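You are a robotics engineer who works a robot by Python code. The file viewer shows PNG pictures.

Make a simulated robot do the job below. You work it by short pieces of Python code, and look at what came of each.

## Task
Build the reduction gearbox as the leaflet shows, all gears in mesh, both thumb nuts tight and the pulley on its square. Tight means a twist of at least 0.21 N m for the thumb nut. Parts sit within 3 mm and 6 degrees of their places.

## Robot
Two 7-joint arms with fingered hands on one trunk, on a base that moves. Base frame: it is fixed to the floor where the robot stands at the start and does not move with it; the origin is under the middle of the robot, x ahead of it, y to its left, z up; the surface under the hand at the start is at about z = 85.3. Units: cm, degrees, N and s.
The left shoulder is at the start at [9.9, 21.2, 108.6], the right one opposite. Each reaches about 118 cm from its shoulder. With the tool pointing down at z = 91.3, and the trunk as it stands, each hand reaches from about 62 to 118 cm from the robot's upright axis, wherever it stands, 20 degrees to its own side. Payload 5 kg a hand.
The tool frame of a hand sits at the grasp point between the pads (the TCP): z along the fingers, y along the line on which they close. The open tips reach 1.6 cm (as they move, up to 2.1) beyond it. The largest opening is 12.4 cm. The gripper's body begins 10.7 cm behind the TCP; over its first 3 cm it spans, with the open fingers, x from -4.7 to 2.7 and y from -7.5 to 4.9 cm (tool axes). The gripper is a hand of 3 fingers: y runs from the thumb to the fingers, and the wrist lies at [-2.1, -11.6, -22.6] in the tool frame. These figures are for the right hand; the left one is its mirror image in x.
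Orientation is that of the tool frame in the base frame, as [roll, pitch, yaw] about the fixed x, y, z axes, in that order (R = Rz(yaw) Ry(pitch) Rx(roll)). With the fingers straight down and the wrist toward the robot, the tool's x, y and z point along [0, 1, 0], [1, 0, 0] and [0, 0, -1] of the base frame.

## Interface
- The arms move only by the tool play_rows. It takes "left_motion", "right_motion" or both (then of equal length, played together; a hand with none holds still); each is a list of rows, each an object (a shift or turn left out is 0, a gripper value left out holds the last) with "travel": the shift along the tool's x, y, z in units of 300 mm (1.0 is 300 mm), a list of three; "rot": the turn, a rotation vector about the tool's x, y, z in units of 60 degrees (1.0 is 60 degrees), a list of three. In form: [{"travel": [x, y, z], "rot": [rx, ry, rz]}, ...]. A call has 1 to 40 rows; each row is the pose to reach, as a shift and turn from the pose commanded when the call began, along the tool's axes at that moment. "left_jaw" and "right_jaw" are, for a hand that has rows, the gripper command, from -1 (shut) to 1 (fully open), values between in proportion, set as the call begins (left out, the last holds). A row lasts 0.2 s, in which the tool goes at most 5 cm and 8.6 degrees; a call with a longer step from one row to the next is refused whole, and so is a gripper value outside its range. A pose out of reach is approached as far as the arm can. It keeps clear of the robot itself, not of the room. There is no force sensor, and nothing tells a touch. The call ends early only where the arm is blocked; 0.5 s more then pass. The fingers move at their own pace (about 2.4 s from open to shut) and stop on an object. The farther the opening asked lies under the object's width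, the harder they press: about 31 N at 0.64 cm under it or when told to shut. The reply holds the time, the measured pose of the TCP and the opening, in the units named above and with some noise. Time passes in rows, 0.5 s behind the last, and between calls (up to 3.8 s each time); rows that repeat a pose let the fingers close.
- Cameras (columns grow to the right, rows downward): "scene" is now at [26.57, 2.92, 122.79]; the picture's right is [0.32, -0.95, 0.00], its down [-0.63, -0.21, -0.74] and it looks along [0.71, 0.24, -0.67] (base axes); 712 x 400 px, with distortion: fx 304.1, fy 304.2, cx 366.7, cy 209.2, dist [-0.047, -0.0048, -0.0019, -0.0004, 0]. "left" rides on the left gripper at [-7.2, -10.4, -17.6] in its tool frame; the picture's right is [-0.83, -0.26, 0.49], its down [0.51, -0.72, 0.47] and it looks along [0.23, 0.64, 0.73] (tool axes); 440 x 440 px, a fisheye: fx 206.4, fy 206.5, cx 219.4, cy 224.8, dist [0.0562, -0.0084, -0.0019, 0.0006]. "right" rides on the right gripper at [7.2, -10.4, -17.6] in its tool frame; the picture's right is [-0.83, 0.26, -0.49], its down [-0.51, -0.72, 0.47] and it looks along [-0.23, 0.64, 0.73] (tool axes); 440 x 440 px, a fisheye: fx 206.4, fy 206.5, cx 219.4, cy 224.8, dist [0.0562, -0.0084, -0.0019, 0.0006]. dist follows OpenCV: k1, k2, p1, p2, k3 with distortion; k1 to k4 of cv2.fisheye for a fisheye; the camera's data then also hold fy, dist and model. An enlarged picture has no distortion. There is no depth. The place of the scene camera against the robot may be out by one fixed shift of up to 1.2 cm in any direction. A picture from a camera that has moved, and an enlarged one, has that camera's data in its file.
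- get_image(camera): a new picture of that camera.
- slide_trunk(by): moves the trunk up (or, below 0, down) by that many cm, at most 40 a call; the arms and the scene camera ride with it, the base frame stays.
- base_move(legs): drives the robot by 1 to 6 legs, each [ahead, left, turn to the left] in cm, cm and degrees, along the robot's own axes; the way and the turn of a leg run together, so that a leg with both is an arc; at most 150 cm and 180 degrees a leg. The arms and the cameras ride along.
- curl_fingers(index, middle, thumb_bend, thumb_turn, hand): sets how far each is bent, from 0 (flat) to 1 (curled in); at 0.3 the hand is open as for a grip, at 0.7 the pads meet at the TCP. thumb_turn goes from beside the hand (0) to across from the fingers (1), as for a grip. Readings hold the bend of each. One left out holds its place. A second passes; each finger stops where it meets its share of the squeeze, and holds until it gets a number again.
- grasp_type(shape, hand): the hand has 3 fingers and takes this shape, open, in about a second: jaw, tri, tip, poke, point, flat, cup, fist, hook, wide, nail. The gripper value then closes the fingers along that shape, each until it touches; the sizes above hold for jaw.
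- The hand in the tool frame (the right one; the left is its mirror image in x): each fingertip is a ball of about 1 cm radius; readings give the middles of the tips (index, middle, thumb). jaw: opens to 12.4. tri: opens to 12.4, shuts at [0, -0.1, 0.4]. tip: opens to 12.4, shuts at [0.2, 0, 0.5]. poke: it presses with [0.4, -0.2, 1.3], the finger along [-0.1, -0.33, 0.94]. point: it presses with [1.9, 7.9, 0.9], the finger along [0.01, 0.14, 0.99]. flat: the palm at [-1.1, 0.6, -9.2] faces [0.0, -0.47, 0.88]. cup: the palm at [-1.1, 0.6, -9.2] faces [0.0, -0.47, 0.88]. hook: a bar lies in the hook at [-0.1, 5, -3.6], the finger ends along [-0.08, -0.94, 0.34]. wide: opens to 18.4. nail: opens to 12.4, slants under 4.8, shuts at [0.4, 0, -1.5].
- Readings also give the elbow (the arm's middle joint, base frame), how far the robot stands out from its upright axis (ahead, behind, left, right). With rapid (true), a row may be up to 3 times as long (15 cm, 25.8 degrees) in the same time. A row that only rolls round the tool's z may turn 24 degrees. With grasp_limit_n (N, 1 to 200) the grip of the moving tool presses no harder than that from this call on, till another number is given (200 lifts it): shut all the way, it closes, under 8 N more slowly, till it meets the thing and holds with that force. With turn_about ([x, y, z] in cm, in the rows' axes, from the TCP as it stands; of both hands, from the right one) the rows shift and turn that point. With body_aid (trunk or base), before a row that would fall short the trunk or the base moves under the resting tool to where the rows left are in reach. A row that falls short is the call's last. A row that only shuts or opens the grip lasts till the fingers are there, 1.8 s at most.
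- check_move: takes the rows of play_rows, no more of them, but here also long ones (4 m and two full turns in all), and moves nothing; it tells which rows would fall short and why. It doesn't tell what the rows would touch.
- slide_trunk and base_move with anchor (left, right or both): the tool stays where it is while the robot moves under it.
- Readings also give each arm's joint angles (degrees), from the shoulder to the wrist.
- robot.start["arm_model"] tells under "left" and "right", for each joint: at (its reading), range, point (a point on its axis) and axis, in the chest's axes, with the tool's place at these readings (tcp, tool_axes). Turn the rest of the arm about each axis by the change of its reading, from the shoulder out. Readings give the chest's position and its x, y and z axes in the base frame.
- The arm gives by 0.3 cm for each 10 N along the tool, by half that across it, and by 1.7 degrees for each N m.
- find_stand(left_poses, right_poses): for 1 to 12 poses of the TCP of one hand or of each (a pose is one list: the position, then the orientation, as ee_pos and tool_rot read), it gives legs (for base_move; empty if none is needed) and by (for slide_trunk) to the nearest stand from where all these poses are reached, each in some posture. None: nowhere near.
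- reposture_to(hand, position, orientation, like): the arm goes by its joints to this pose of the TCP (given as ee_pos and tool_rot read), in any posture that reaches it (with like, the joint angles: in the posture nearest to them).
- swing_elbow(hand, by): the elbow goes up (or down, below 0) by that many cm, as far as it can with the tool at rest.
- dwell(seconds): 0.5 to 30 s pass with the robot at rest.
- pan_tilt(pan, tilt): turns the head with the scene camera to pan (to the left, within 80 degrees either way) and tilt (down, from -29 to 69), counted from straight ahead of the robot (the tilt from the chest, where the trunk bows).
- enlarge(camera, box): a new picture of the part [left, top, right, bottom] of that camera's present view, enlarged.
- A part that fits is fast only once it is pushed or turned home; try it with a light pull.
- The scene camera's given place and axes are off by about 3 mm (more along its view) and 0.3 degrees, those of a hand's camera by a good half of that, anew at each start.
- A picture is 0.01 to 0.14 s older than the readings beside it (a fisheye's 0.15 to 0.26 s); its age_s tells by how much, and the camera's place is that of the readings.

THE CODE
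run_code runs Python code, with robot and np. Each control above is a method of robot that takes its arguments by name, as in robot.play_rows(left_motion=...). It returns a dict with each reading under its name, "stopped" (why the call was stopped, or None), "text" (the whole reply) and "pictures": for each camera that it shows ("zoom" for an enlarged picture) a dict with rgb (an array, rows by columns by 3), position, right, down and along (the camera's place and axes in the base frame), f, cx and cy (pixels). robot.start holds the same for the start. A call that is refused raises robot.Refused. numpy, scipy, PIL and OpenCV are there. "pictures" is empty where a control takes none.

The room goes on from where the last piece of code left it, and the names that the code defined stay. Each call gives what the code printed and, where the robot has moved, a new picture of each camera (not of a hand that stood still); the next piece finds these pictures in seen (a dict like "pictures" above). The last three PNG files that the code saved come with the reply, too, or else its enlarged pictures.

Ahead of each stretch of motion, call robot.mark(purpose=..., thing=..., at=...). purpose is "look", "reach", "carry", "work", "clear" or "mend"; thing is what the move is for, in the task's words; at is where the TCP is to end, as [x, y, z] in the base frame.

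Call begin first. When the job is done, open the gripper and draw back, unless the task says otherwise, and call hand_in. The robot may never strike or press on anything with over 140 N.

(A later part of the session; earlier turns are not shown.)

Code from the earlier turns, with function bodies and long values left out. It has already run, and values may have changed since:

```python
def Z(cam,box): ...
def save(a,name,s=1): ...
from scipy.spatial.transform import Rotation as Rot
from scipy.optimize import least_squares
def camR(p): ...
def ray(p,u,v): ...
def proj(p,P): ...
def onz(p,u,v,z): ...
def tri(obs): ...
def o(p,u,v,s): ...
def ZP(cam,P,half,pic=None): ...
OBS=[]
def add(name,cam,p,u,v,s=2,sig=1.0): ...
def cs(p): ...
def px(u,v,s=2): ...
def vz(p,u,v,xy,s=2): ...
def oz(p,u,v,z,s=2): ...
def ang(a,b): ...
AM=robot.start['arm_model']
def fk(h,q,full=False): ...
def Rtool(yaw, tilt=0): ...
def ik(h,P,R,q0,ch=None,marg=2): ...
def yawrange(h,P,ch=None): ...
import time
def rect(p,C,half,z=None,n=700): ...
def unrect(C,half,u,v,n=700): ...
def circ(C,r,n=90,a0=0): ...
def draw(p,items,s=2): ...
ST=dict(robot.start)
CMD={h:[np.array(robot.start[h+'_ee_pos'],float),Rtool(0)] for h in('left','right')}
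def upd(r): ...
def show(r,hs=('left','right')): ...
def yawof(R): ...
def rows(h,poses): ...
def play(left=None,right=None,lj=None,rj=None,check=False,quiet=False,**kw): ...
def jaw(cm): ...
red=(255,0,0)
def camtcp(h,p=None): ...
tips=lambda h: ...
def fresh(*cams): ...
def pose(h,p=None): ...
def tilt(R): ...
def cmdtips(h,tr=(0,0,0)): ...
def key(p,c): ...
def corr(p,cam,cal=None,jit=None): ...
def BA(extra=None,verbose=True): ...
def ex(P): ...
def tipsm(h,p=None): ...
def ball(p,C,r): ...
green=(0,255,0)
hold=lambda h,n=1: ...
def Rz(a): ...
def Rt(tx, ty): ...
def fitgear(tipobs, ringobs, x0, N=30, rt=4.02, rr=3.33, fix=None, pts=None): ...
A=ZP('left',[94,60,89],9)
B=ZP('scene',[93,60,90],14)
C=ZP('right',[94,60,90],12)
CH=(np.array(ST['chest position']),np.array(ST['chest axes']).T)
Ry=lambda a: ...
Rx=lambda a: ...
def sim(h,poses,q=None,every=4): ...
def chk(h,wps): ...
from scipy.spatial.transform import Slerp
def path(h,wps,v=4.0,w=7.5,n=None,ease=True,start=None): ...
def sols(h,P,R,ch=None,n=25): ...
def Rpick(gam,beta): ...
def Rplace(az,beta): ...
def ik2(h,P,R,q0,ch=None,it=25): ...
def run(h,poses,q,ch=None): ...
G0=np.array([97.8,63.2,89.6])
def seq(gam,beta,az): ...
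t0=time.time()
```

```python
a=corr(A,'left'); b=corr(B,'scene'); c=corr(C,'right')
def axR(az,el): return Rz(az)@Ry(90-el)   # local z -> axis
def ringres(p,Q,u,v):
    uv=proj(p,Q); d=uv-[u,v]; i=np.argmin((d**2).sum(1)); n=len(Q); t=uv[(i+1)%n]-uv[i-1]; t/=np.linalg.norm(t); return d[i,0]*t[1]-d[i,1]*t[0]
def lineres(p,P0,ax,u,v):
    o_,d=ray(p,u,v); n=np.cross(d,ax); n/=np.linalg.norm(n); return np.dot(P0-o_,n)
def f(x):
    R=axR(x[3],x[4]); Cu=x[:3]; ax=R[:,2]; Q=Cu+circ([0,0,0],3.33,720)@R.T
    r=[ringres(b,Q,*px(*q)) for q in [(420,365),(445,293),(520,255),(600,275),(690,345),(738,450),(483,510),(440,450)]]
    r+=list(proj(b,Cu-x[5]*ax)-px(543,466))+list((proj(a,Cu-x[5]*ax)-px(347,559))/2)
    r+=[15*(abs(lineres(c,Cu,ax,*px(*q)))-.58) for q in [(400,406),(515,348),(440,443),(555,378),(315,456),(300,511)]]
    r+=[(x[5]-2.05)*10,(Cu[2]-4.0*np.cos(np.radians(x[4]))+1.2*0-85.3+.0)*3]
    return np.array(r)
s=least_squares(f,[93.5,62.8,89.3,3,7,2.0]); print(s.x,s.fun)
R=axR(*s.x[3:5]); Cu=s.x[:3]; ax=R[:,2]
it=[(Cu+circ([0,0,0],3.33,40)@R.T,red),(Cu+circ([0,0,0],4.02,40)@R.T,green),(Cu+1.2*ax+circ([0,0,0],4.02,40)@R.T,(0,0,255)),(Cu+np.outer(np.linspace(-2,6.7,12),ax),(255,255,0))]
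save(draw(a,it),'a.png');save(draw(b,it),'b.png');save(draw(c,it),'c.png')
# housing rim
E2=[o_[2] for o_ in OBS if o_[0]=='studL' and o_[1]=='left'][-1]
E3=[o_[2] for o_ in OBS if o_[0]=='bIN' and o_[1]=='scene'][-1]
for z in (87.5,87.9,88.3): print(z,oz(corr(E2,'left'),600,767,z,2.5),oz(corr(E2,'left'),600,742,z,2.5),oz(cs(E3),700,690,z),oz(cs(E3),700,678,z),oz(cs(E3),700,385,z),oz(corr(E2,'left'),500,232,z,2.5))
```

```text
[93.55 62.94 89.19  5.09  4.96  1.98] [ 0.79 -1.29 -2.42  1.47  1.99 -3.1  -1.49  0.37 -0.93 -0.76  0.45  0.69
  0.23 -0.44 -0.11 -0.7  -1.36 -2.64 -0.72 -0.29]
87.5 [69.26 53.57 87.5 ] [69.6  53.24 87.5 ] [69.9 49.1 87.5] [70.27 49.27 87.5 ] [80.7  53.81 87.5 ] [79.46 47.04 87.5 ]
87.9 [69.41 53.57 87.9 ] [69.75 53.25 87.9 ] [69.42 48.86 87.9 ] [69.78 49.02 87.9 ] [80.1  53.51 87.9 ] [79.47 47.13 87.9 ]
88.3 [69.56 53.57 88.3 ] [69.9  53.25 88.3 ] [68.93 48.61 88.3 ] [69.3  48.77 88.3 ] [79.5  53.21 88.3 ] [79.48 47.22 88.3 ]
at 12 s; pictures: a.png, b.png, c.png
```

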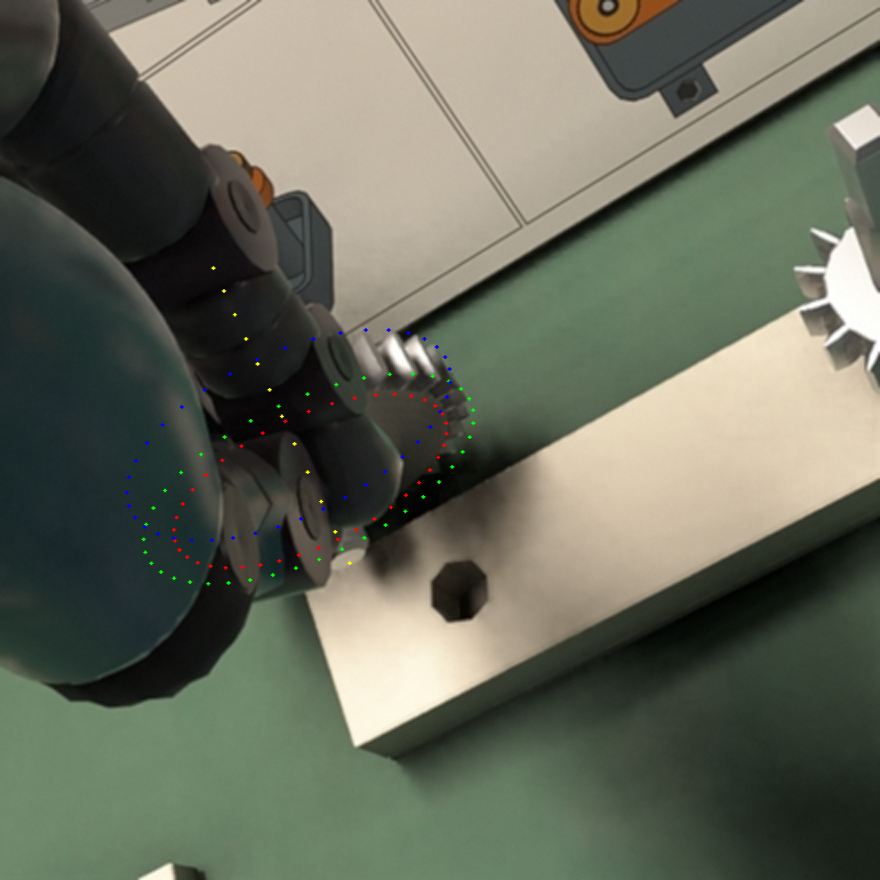

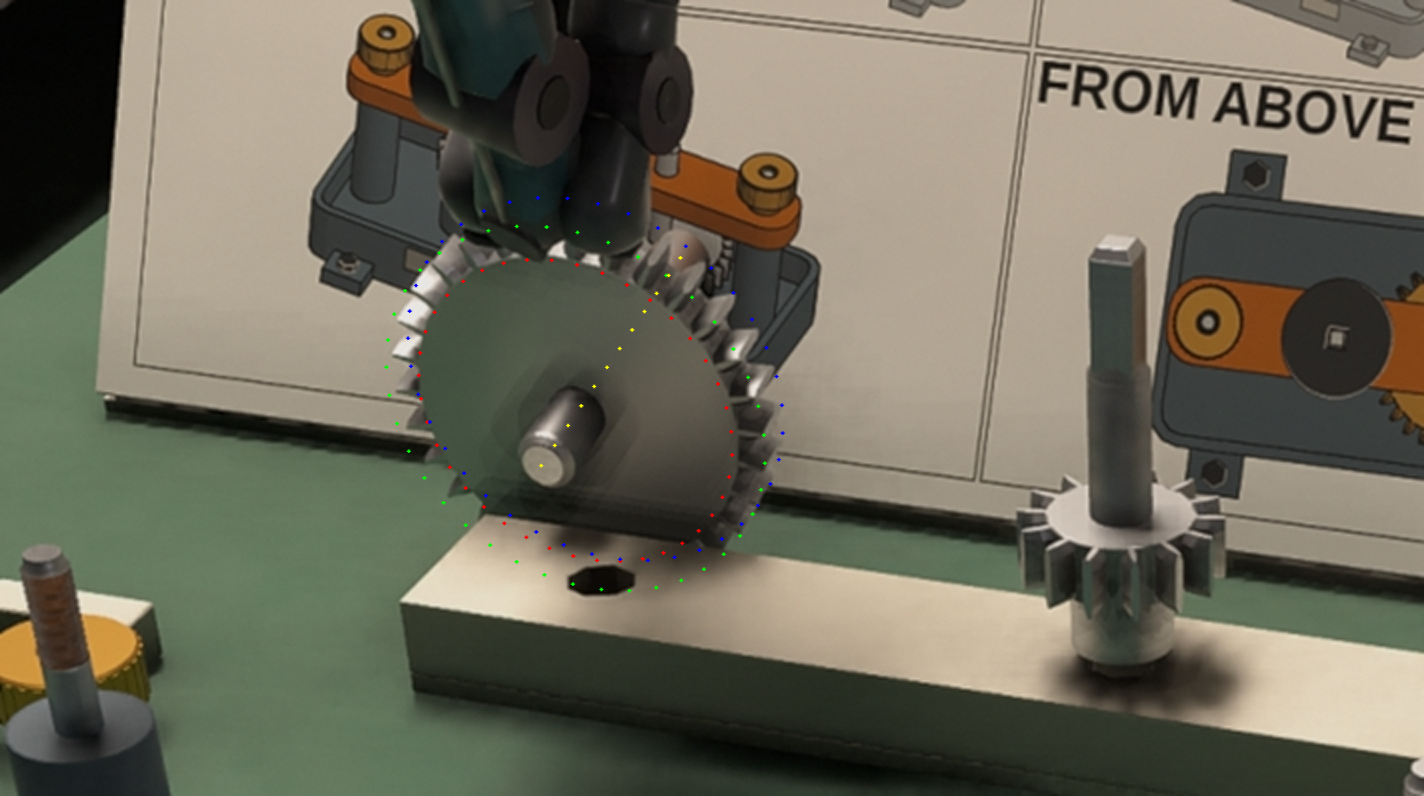

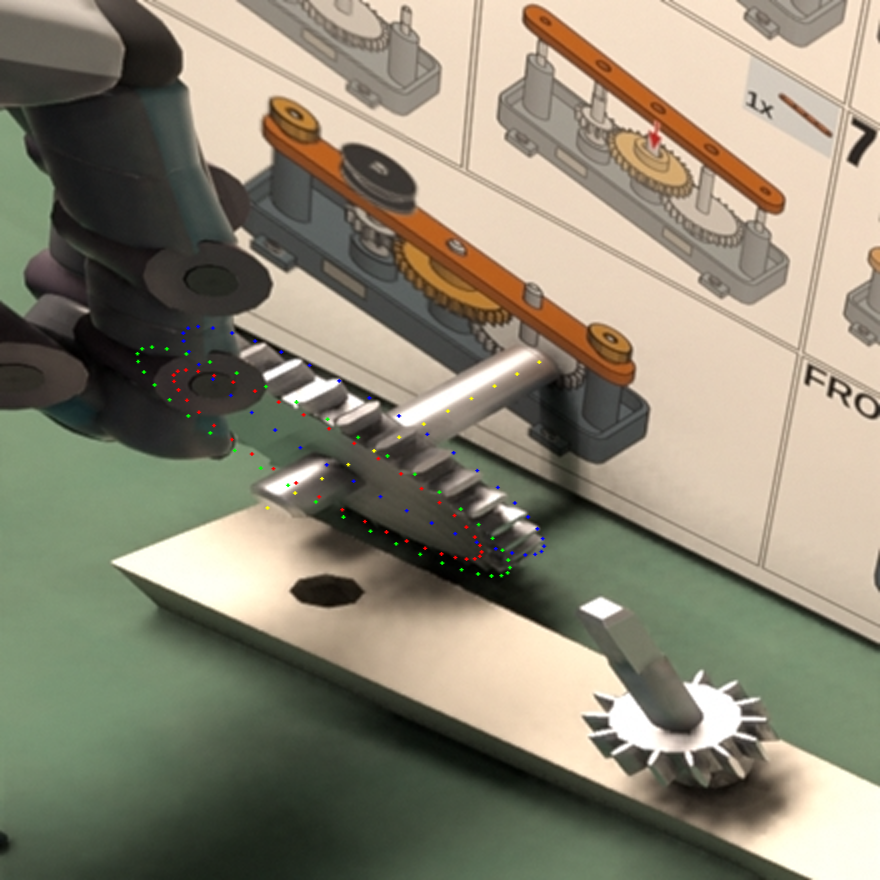

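```python
Rg=Rz(5)@Ry(-5.3)@Rtool(0); Cm=Cu+.6*ax
Tg=Cm-2.55*Rg[:,2]-.2*Rg[:,0]; print(Tg)
robot.mark(purpose='mend',thing='output shaft',at=Tg.tolist())
ps=path('left',[([91.8,61.8,96.6],Rz(2.5)@Ry(-2.5)@Rtool(0)),(Tg-4.4*Rg[:,2],Rg),(Tg,Rg)],v=[.8,.8,1.3])
r=play(left=ps,lj=jaw(4.0)); fresh('left','scene','right')
p,R=pose('left'); print(p,tilt(R))
A=ZP('left',Cm+[0,0,2],6); B=ZP('scene',Cm+[0,0,2],13); C=ZP('right',Cm+[0,0,2],10)
for q,cn,n in((A,'left','a'),(B,'scene','b'),(C,'right','c')):
    q=corr(q,cn); save(draw(q,it[:3]+[(ball(q,t,1),(255,255,0)) for t in tipsm('left')]),n+'.png')
```

```text
[93.93 62.77 91.78]
t 14.9 stopped None
left [93.93, 62.9, 91.83] [174.7, -0.2, 94.8] open 3.91 cmd [93.93 62.77 91.78] 
  tips [[-0.75, 2.92, 0.46], [1.48, 2.99, 0.53], [0.0, -3.15, 0.42]] q [-16.7, 136.8, 35.1, 85.4, 85.9, -34.1, 51.2] elbow [40.8, 77.65, 128.18]
[93.92 62.81 91.77] [ 0.49 -5.32  4.69]
at 15 s; pictures: scene, left, a.png, b.png, c.png
```

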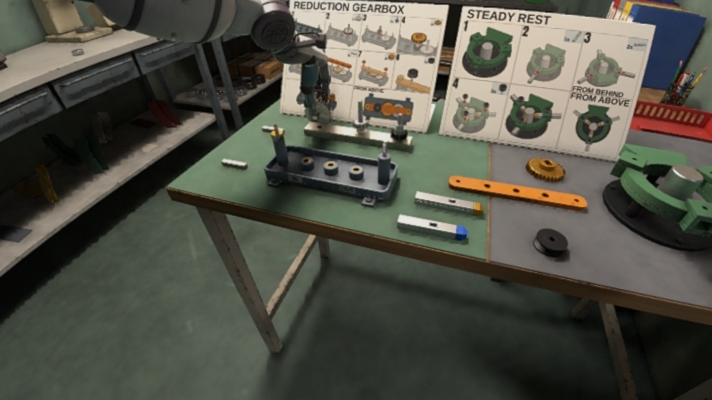

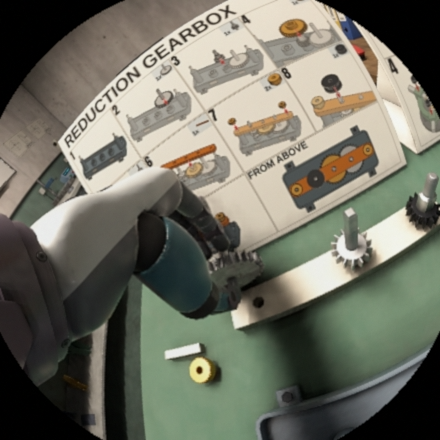

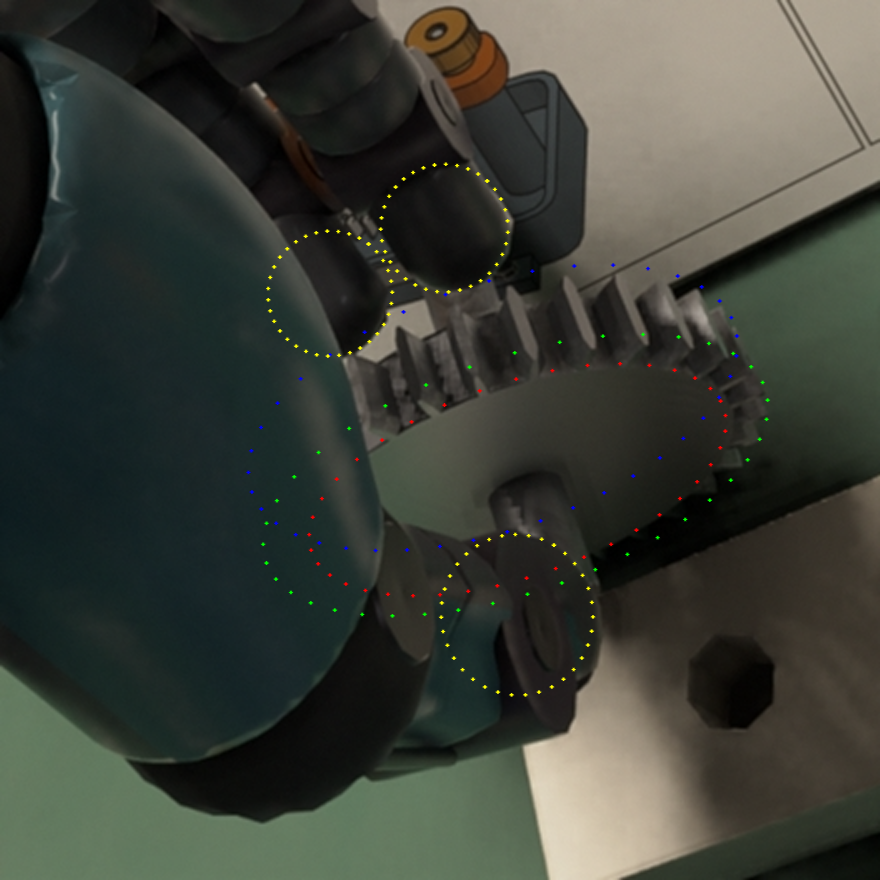

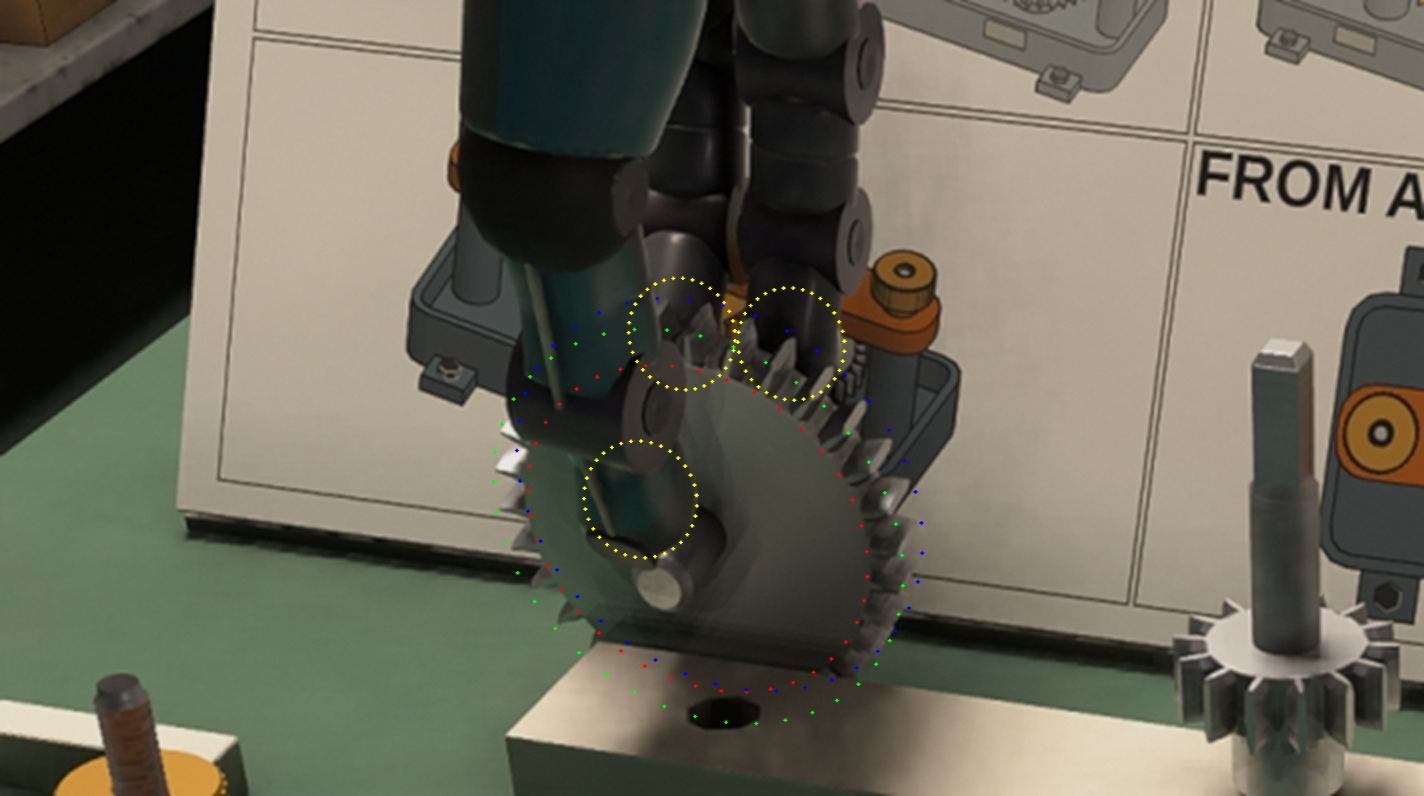

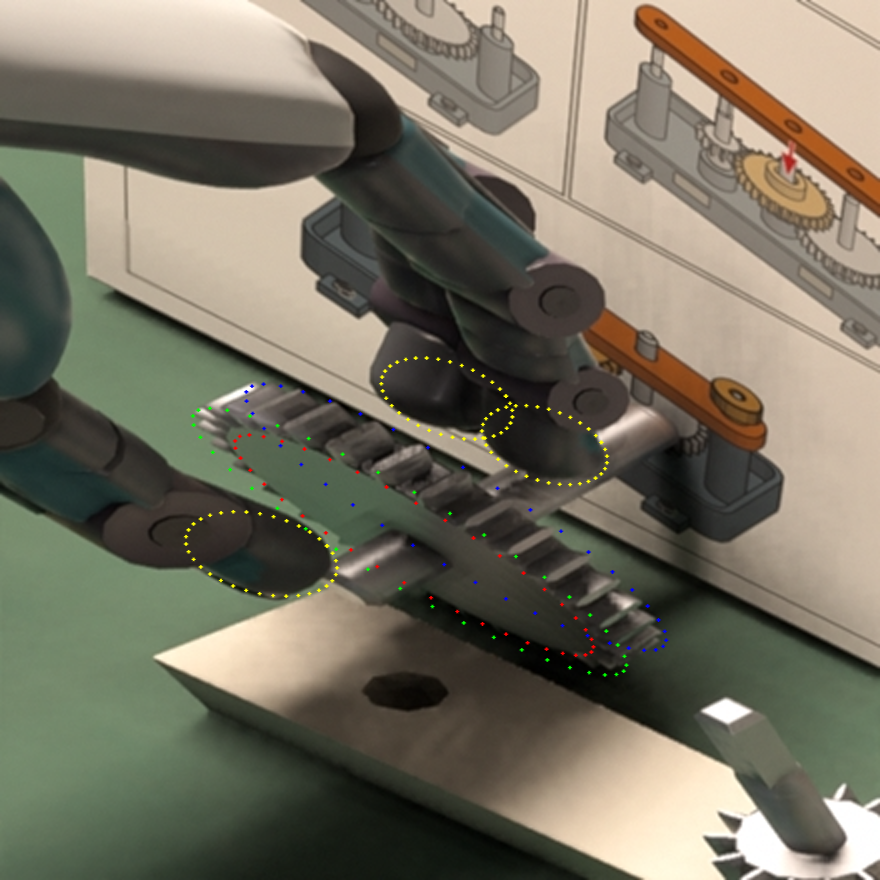

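```python
r=play(left=hold('left',1),lj=-1,grasp_limit_n=26); fresh('left','scene','right'); print(ST['left_bend'])
p,R=pose('left'); print(p,tilt(R))
A=ZP('left',Cm+[0,0,2],6); B=ZP('scene',Cm+[0,0,2],13); C=ZP('right',Cm+[0,0,2],10)
for q,cn,n in((A,'left','a'),(B,'scene','b'),(C,'right','c')):
    q=corr(q,cn); save(draw(q,it[:3]+[(ball(q,t,1),(255,255,0)) for t in tipsm('left')]),n+'.png')
```

```text
t 16.8 stopped None
left [93.98, 62.91, 91.78] [174.6, -0.2, 94.7] open 0.62 cmd [93.93 62.77 91.78] 
  tips [[-0.93, 1.0, 0.51], [1.49, 1.01, 0.51], [-0.07, -1.58, 0.26]] q [-16.7, 136.8, 35.1, 85.5, 85.8, -34.0, 51.3] elbow [40.8, 77.65, 128.18]
[0.7, 0.7, 0.66, 1.0]
[93.99 62.89 91.77] [ 0.65 -5.35  4.66]
at 17 s; pictures: scene, left, a.png, b.png, c.png
```

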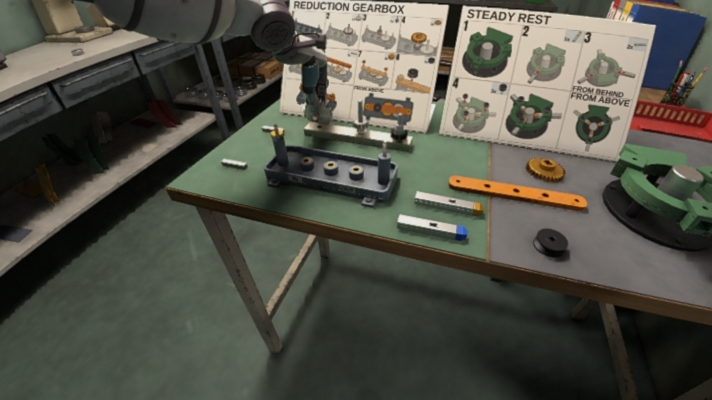

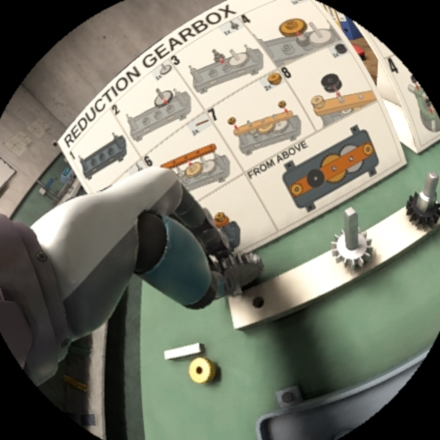

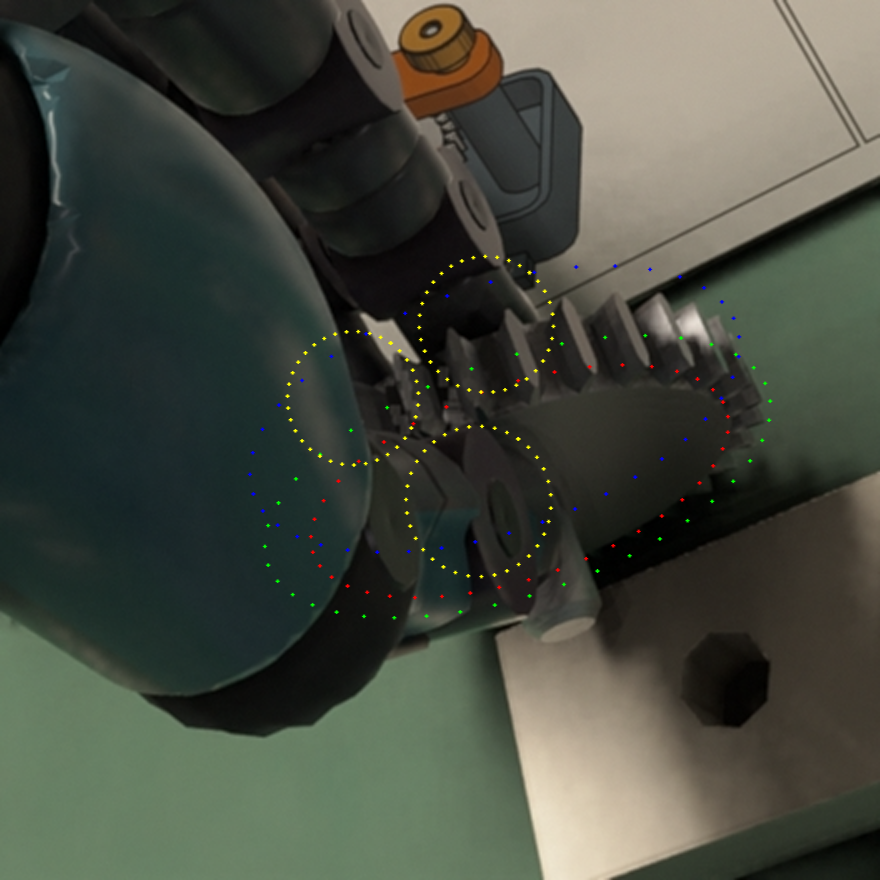

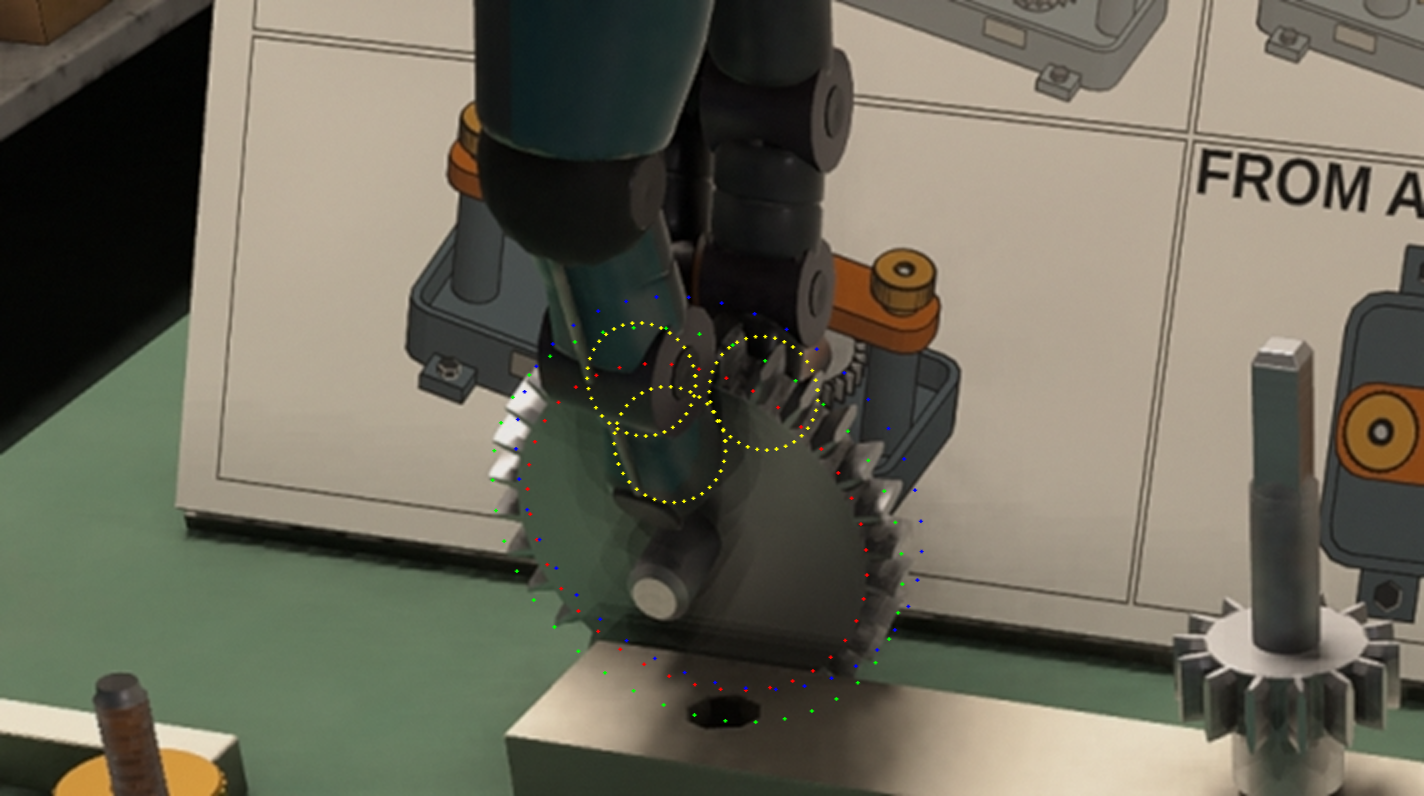

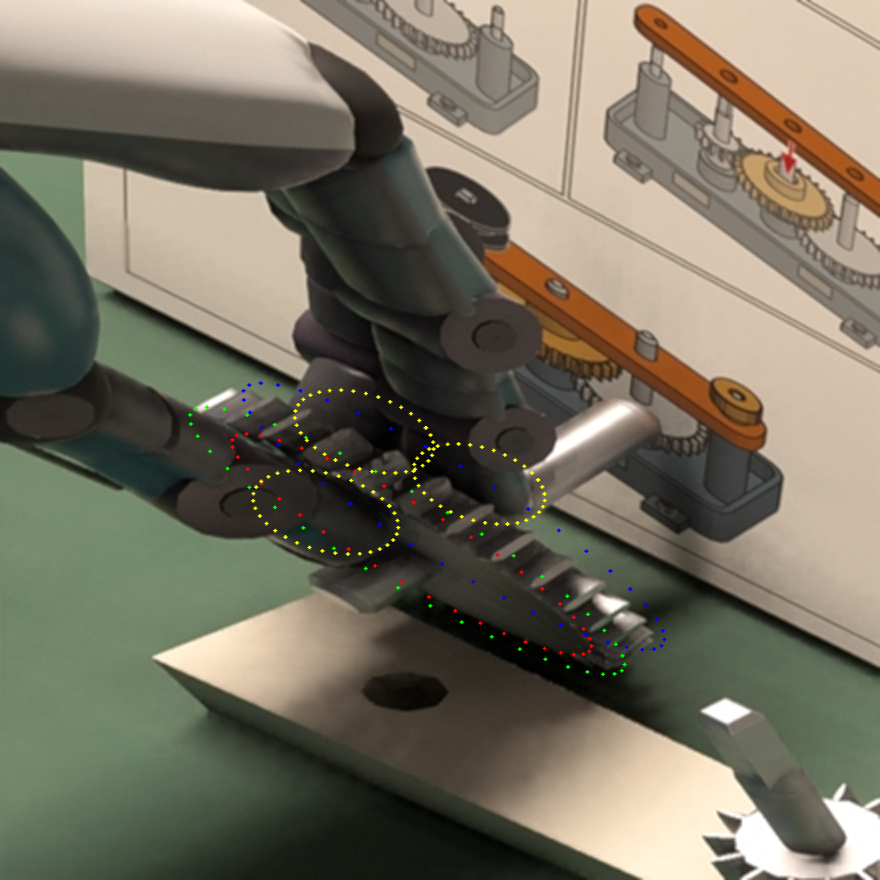

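```python
T0=CMD['left'][0].copy()
r=play(left=path('left',[(T0+[-.15,0,2],Rg),(T0+[-.8,-.2,6.5],Rg)],v=[.8,1.5])); fresh('left','scene','right'); print(ST['left_bend'])
p,R=pose('left'); print(p,tilt(R))
sh=CMD['left'][0]-T0; it2=[(P+sh,c_) for P,c_ in it[:3]]
A=ZP('left',Cm+sh+[0,0,1],6); B=ZP('scene',Cm+sh+[0,0,1],13); C=ZP('right',Cm+sh+[0,0,1],10)
for q,cn,n in((A,'left','a'),(B,'scene','b'),(C,'right','c')):
    q=corr(q,cn); save(draw(q,it2),n+'.png')
```

```text
t 18.7 stopped None
left [93.34, 62.71, 98.35] [174.7, -0.3, 94.7] open 0.42 cmd [93.13 62.57 98.28] 
  tips [[-0.87, 0.97, 0.53], [1.56, 1.07, 0.46], [-0.07, -1.58, 0.26]] q [-12.1, 136.1, 36.9, 85.7, 90.9, -39.0, 46.3] elbow [38.8, 78.27, 129.93]
[0.7, 0.69, 0.66, 1.0]
[93.15 62.61 98.19] [ 0.49 -5.33  4.66]
at 19 s; pictures: scene, left, a.png, b.png, c.png
```

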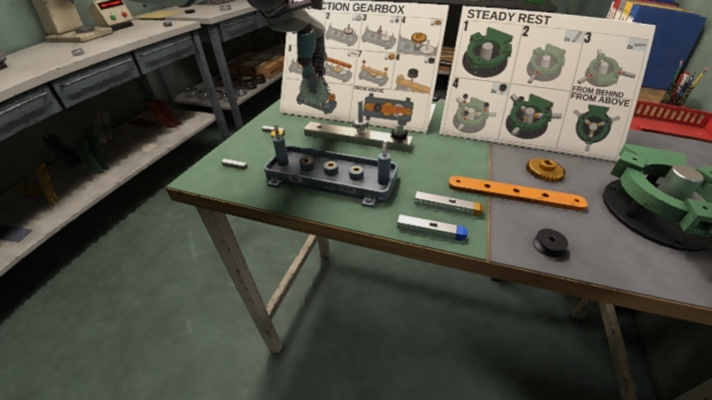

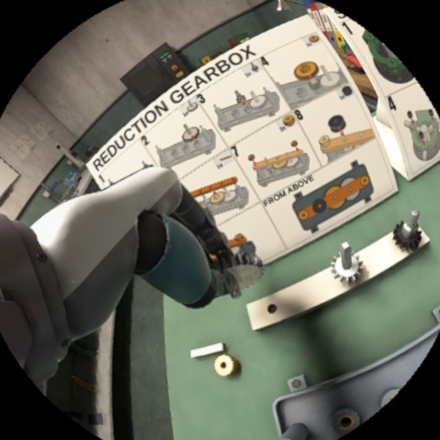

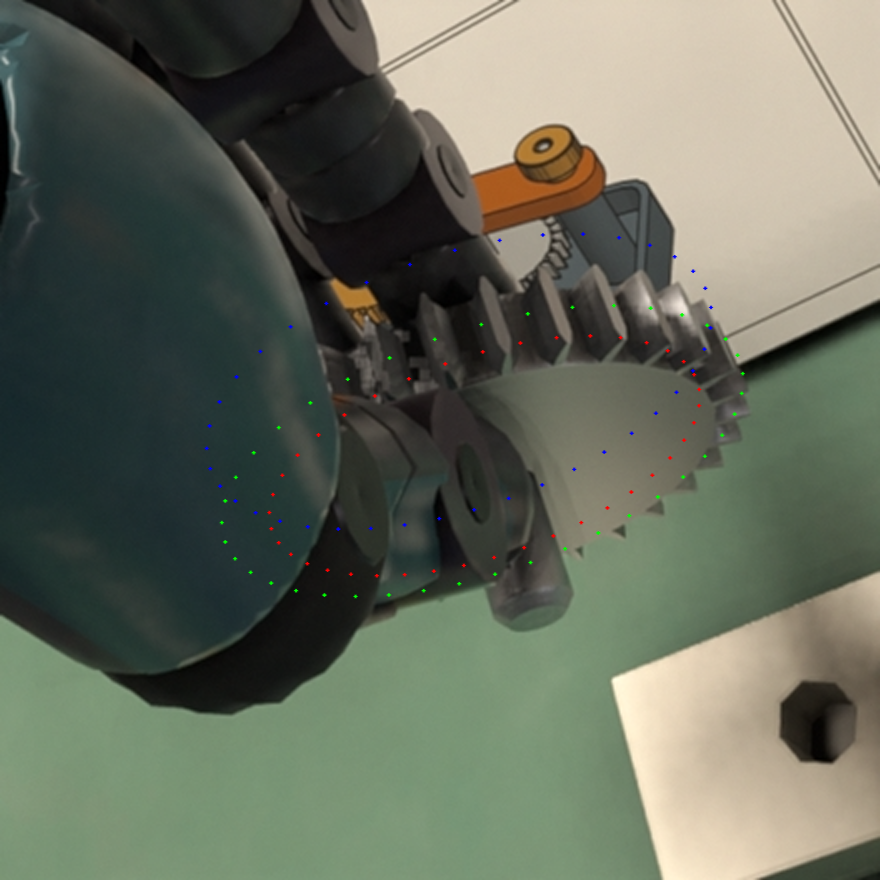

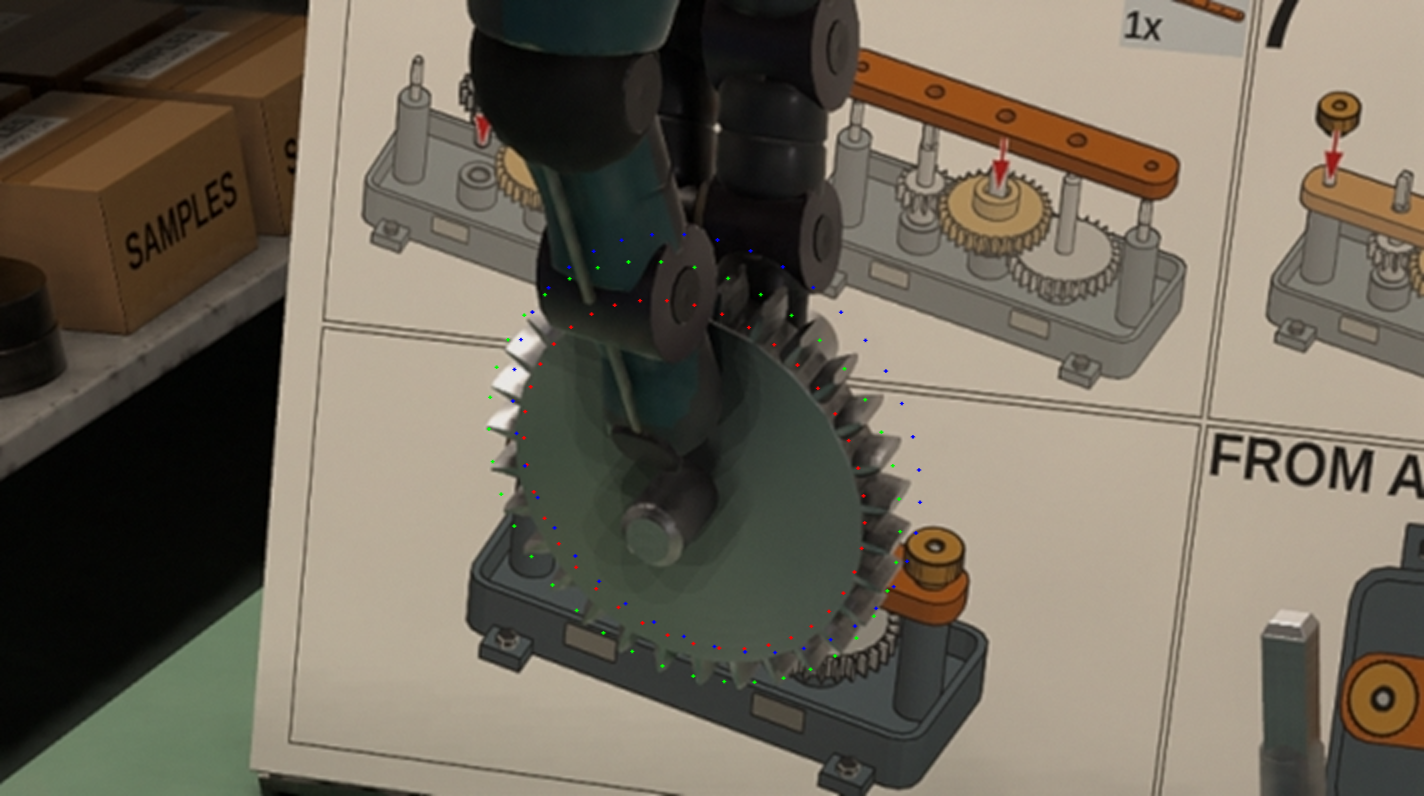

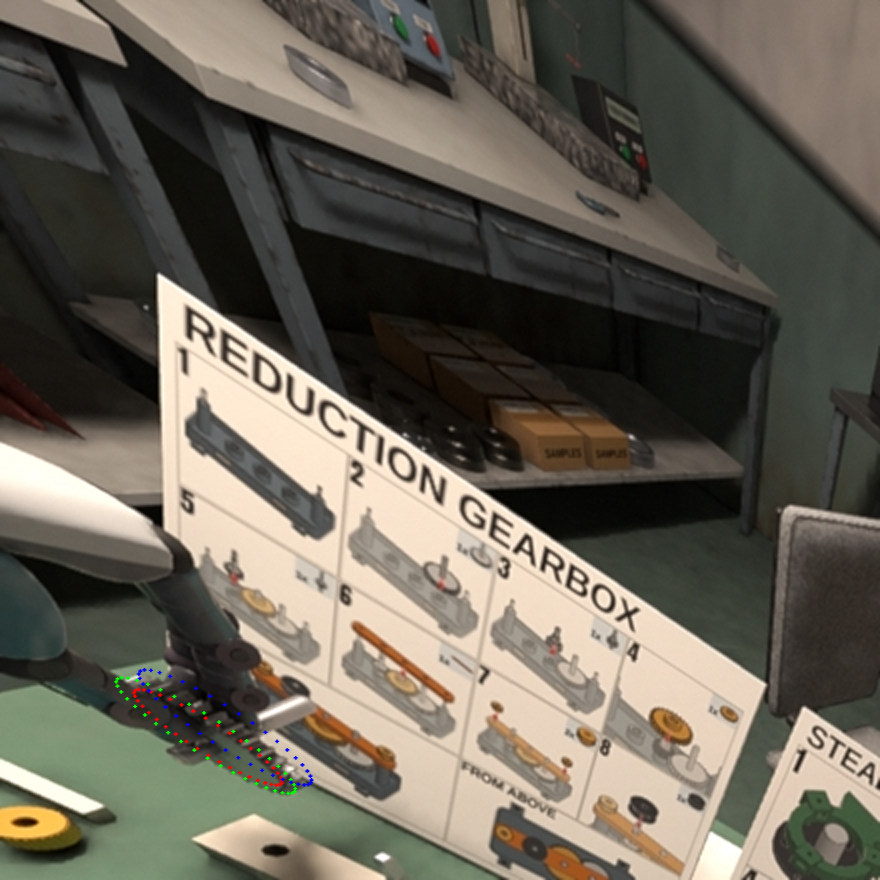

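```python
H=np.array([73,35,104.])
RL=Rx(-45)@Rtool(-90); RR=Rx(45)@Rtool(0); print(RL.T,RR.T)
TL=H-RL@np.array([.2,-.3,2.6]); n_=RL[:,1]
def sl(a,b,t): return Slerp([0,1],Rot.from_matrix([a,b]))(t).as_matrix()
pl=path('left',[([86,55,104.5],sl(Rg,RL,.35)),(TL,RL)],v=2.5,w=5.5)
pr=path('right',[(H+9.5*n_,RR)],n=len(pl))
play(left=pl,right=pr,check=True)
chk('right',[(H+9.5*n_,RR),(H,RR),([74.4,45.4,101],Rtool(0)),([74.4,45.4,89],Rtool(0))])
```

```text
[[ 1.    0.    0.  ]
 [ 0.   -0.71  0.71]
 [ 0.   -0.71 -0.71]] [[ 0.    0.71  0.71]
 [ 1.   -0.   -0.  ]
 [ 0.    0.71 -0.71]]
20 every row is in reach
left fingertips at the last pose, as now bent (base frame): [[71.9, 35.6, 106.4], [74.3, 35.6, 106.5], [72.8, 37.6, 104.7]]
right fingertips at the last pose, as now bent (base frame): [[80.1, 29.3, 111.0], [80.2, 27.6, 109.2], [65.8, 28.5, 110.5]]
every row is in reach
right fingertips at the last pose, as now bent (base frame): [[81.5, 46.3, 88.5], [81.6, 43.8, 88.4], [67.2, 45.5, 88.7]]
at 19 s; pictures: scene
```

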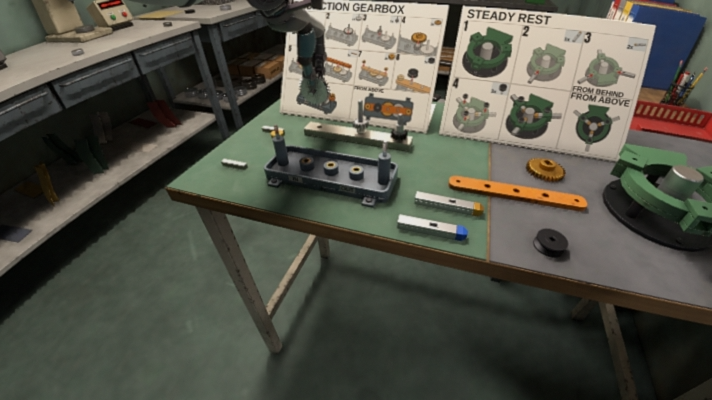

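```python
robot.mark(purpose='mend',thing='output shaft',at=TL.tolist())
r=play(left=pl,right=pr,rj=jaw(10.8)); fresh('left','scene','right'); print(ST['left_bend'])
for h in('left','right'): p,R=pose(h); print(p,np.degrees(Rot.from_matrix(R@CMD[h][1].T).as_rotvec()))
def gearitems(Cm,R,ph=0,th=1.15):
    return [(Cm+circ([0,0,-th/2],3.33,40)@R.T,red),(Cm+circ([0,0,th/2],4.02,30,ph)@R.T,green),(Cm+np.outer([-2.6,6.1],R[:,2]),(255,255,0))]
RG=np.stack([RL[:,0],-RL[:,2],RL[:,1]],1)
A=ZP('left',H,6); B=ZP('scene',H,14); C=ZP('right',H,7)
for q,cn,n in((A,'left','a'),(B,'scene','b'),(C,'right','c')):
    q=corr(q,cn); save(draw(q,gearitems(H,RG)),n+'.png')
```

```text
t 23.6 stopped None
left [72.98, 36.68, 105.91] [134.9, 0.1, 0.1] open 0.41 cmd [ 72.8   36.63 106.05] 
  tips [[-0.87, 0.97, 0.53], [1.45, 1.06, 0.52], [-0.12, -1.61, 0.29]] q [-55.4, 121.7, 98.4, 96.3, 164.7, -53.8, -75.1] elbow [38.26, 85.08, 108.36]
right [72.99, 28.29, 110.87] [-179.9, -44.8, 90.0] open 10.87 cmd [ 73.    28.28 110.72] 
  tips [[0.71, 6.35, 0.46], [-1.66, 6.41, 0.47], [0.01, -6.54, 0.39]] q [104.2, 32.0, -38.7, 116.4, 62.7, -82.6, 81.8] elbow [49.52, -19.66, 95.57]
[0.7, 0.7, 0.66, 1.0]
[ 72.98  36.73 105.94] [-0.1  -0.11  0.03]
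[ 72.93  28.36 110.92] [-0.11  0.19  0.16]
at 24 s; pictures: scene, right, left, a.png, b.png, c.png
```

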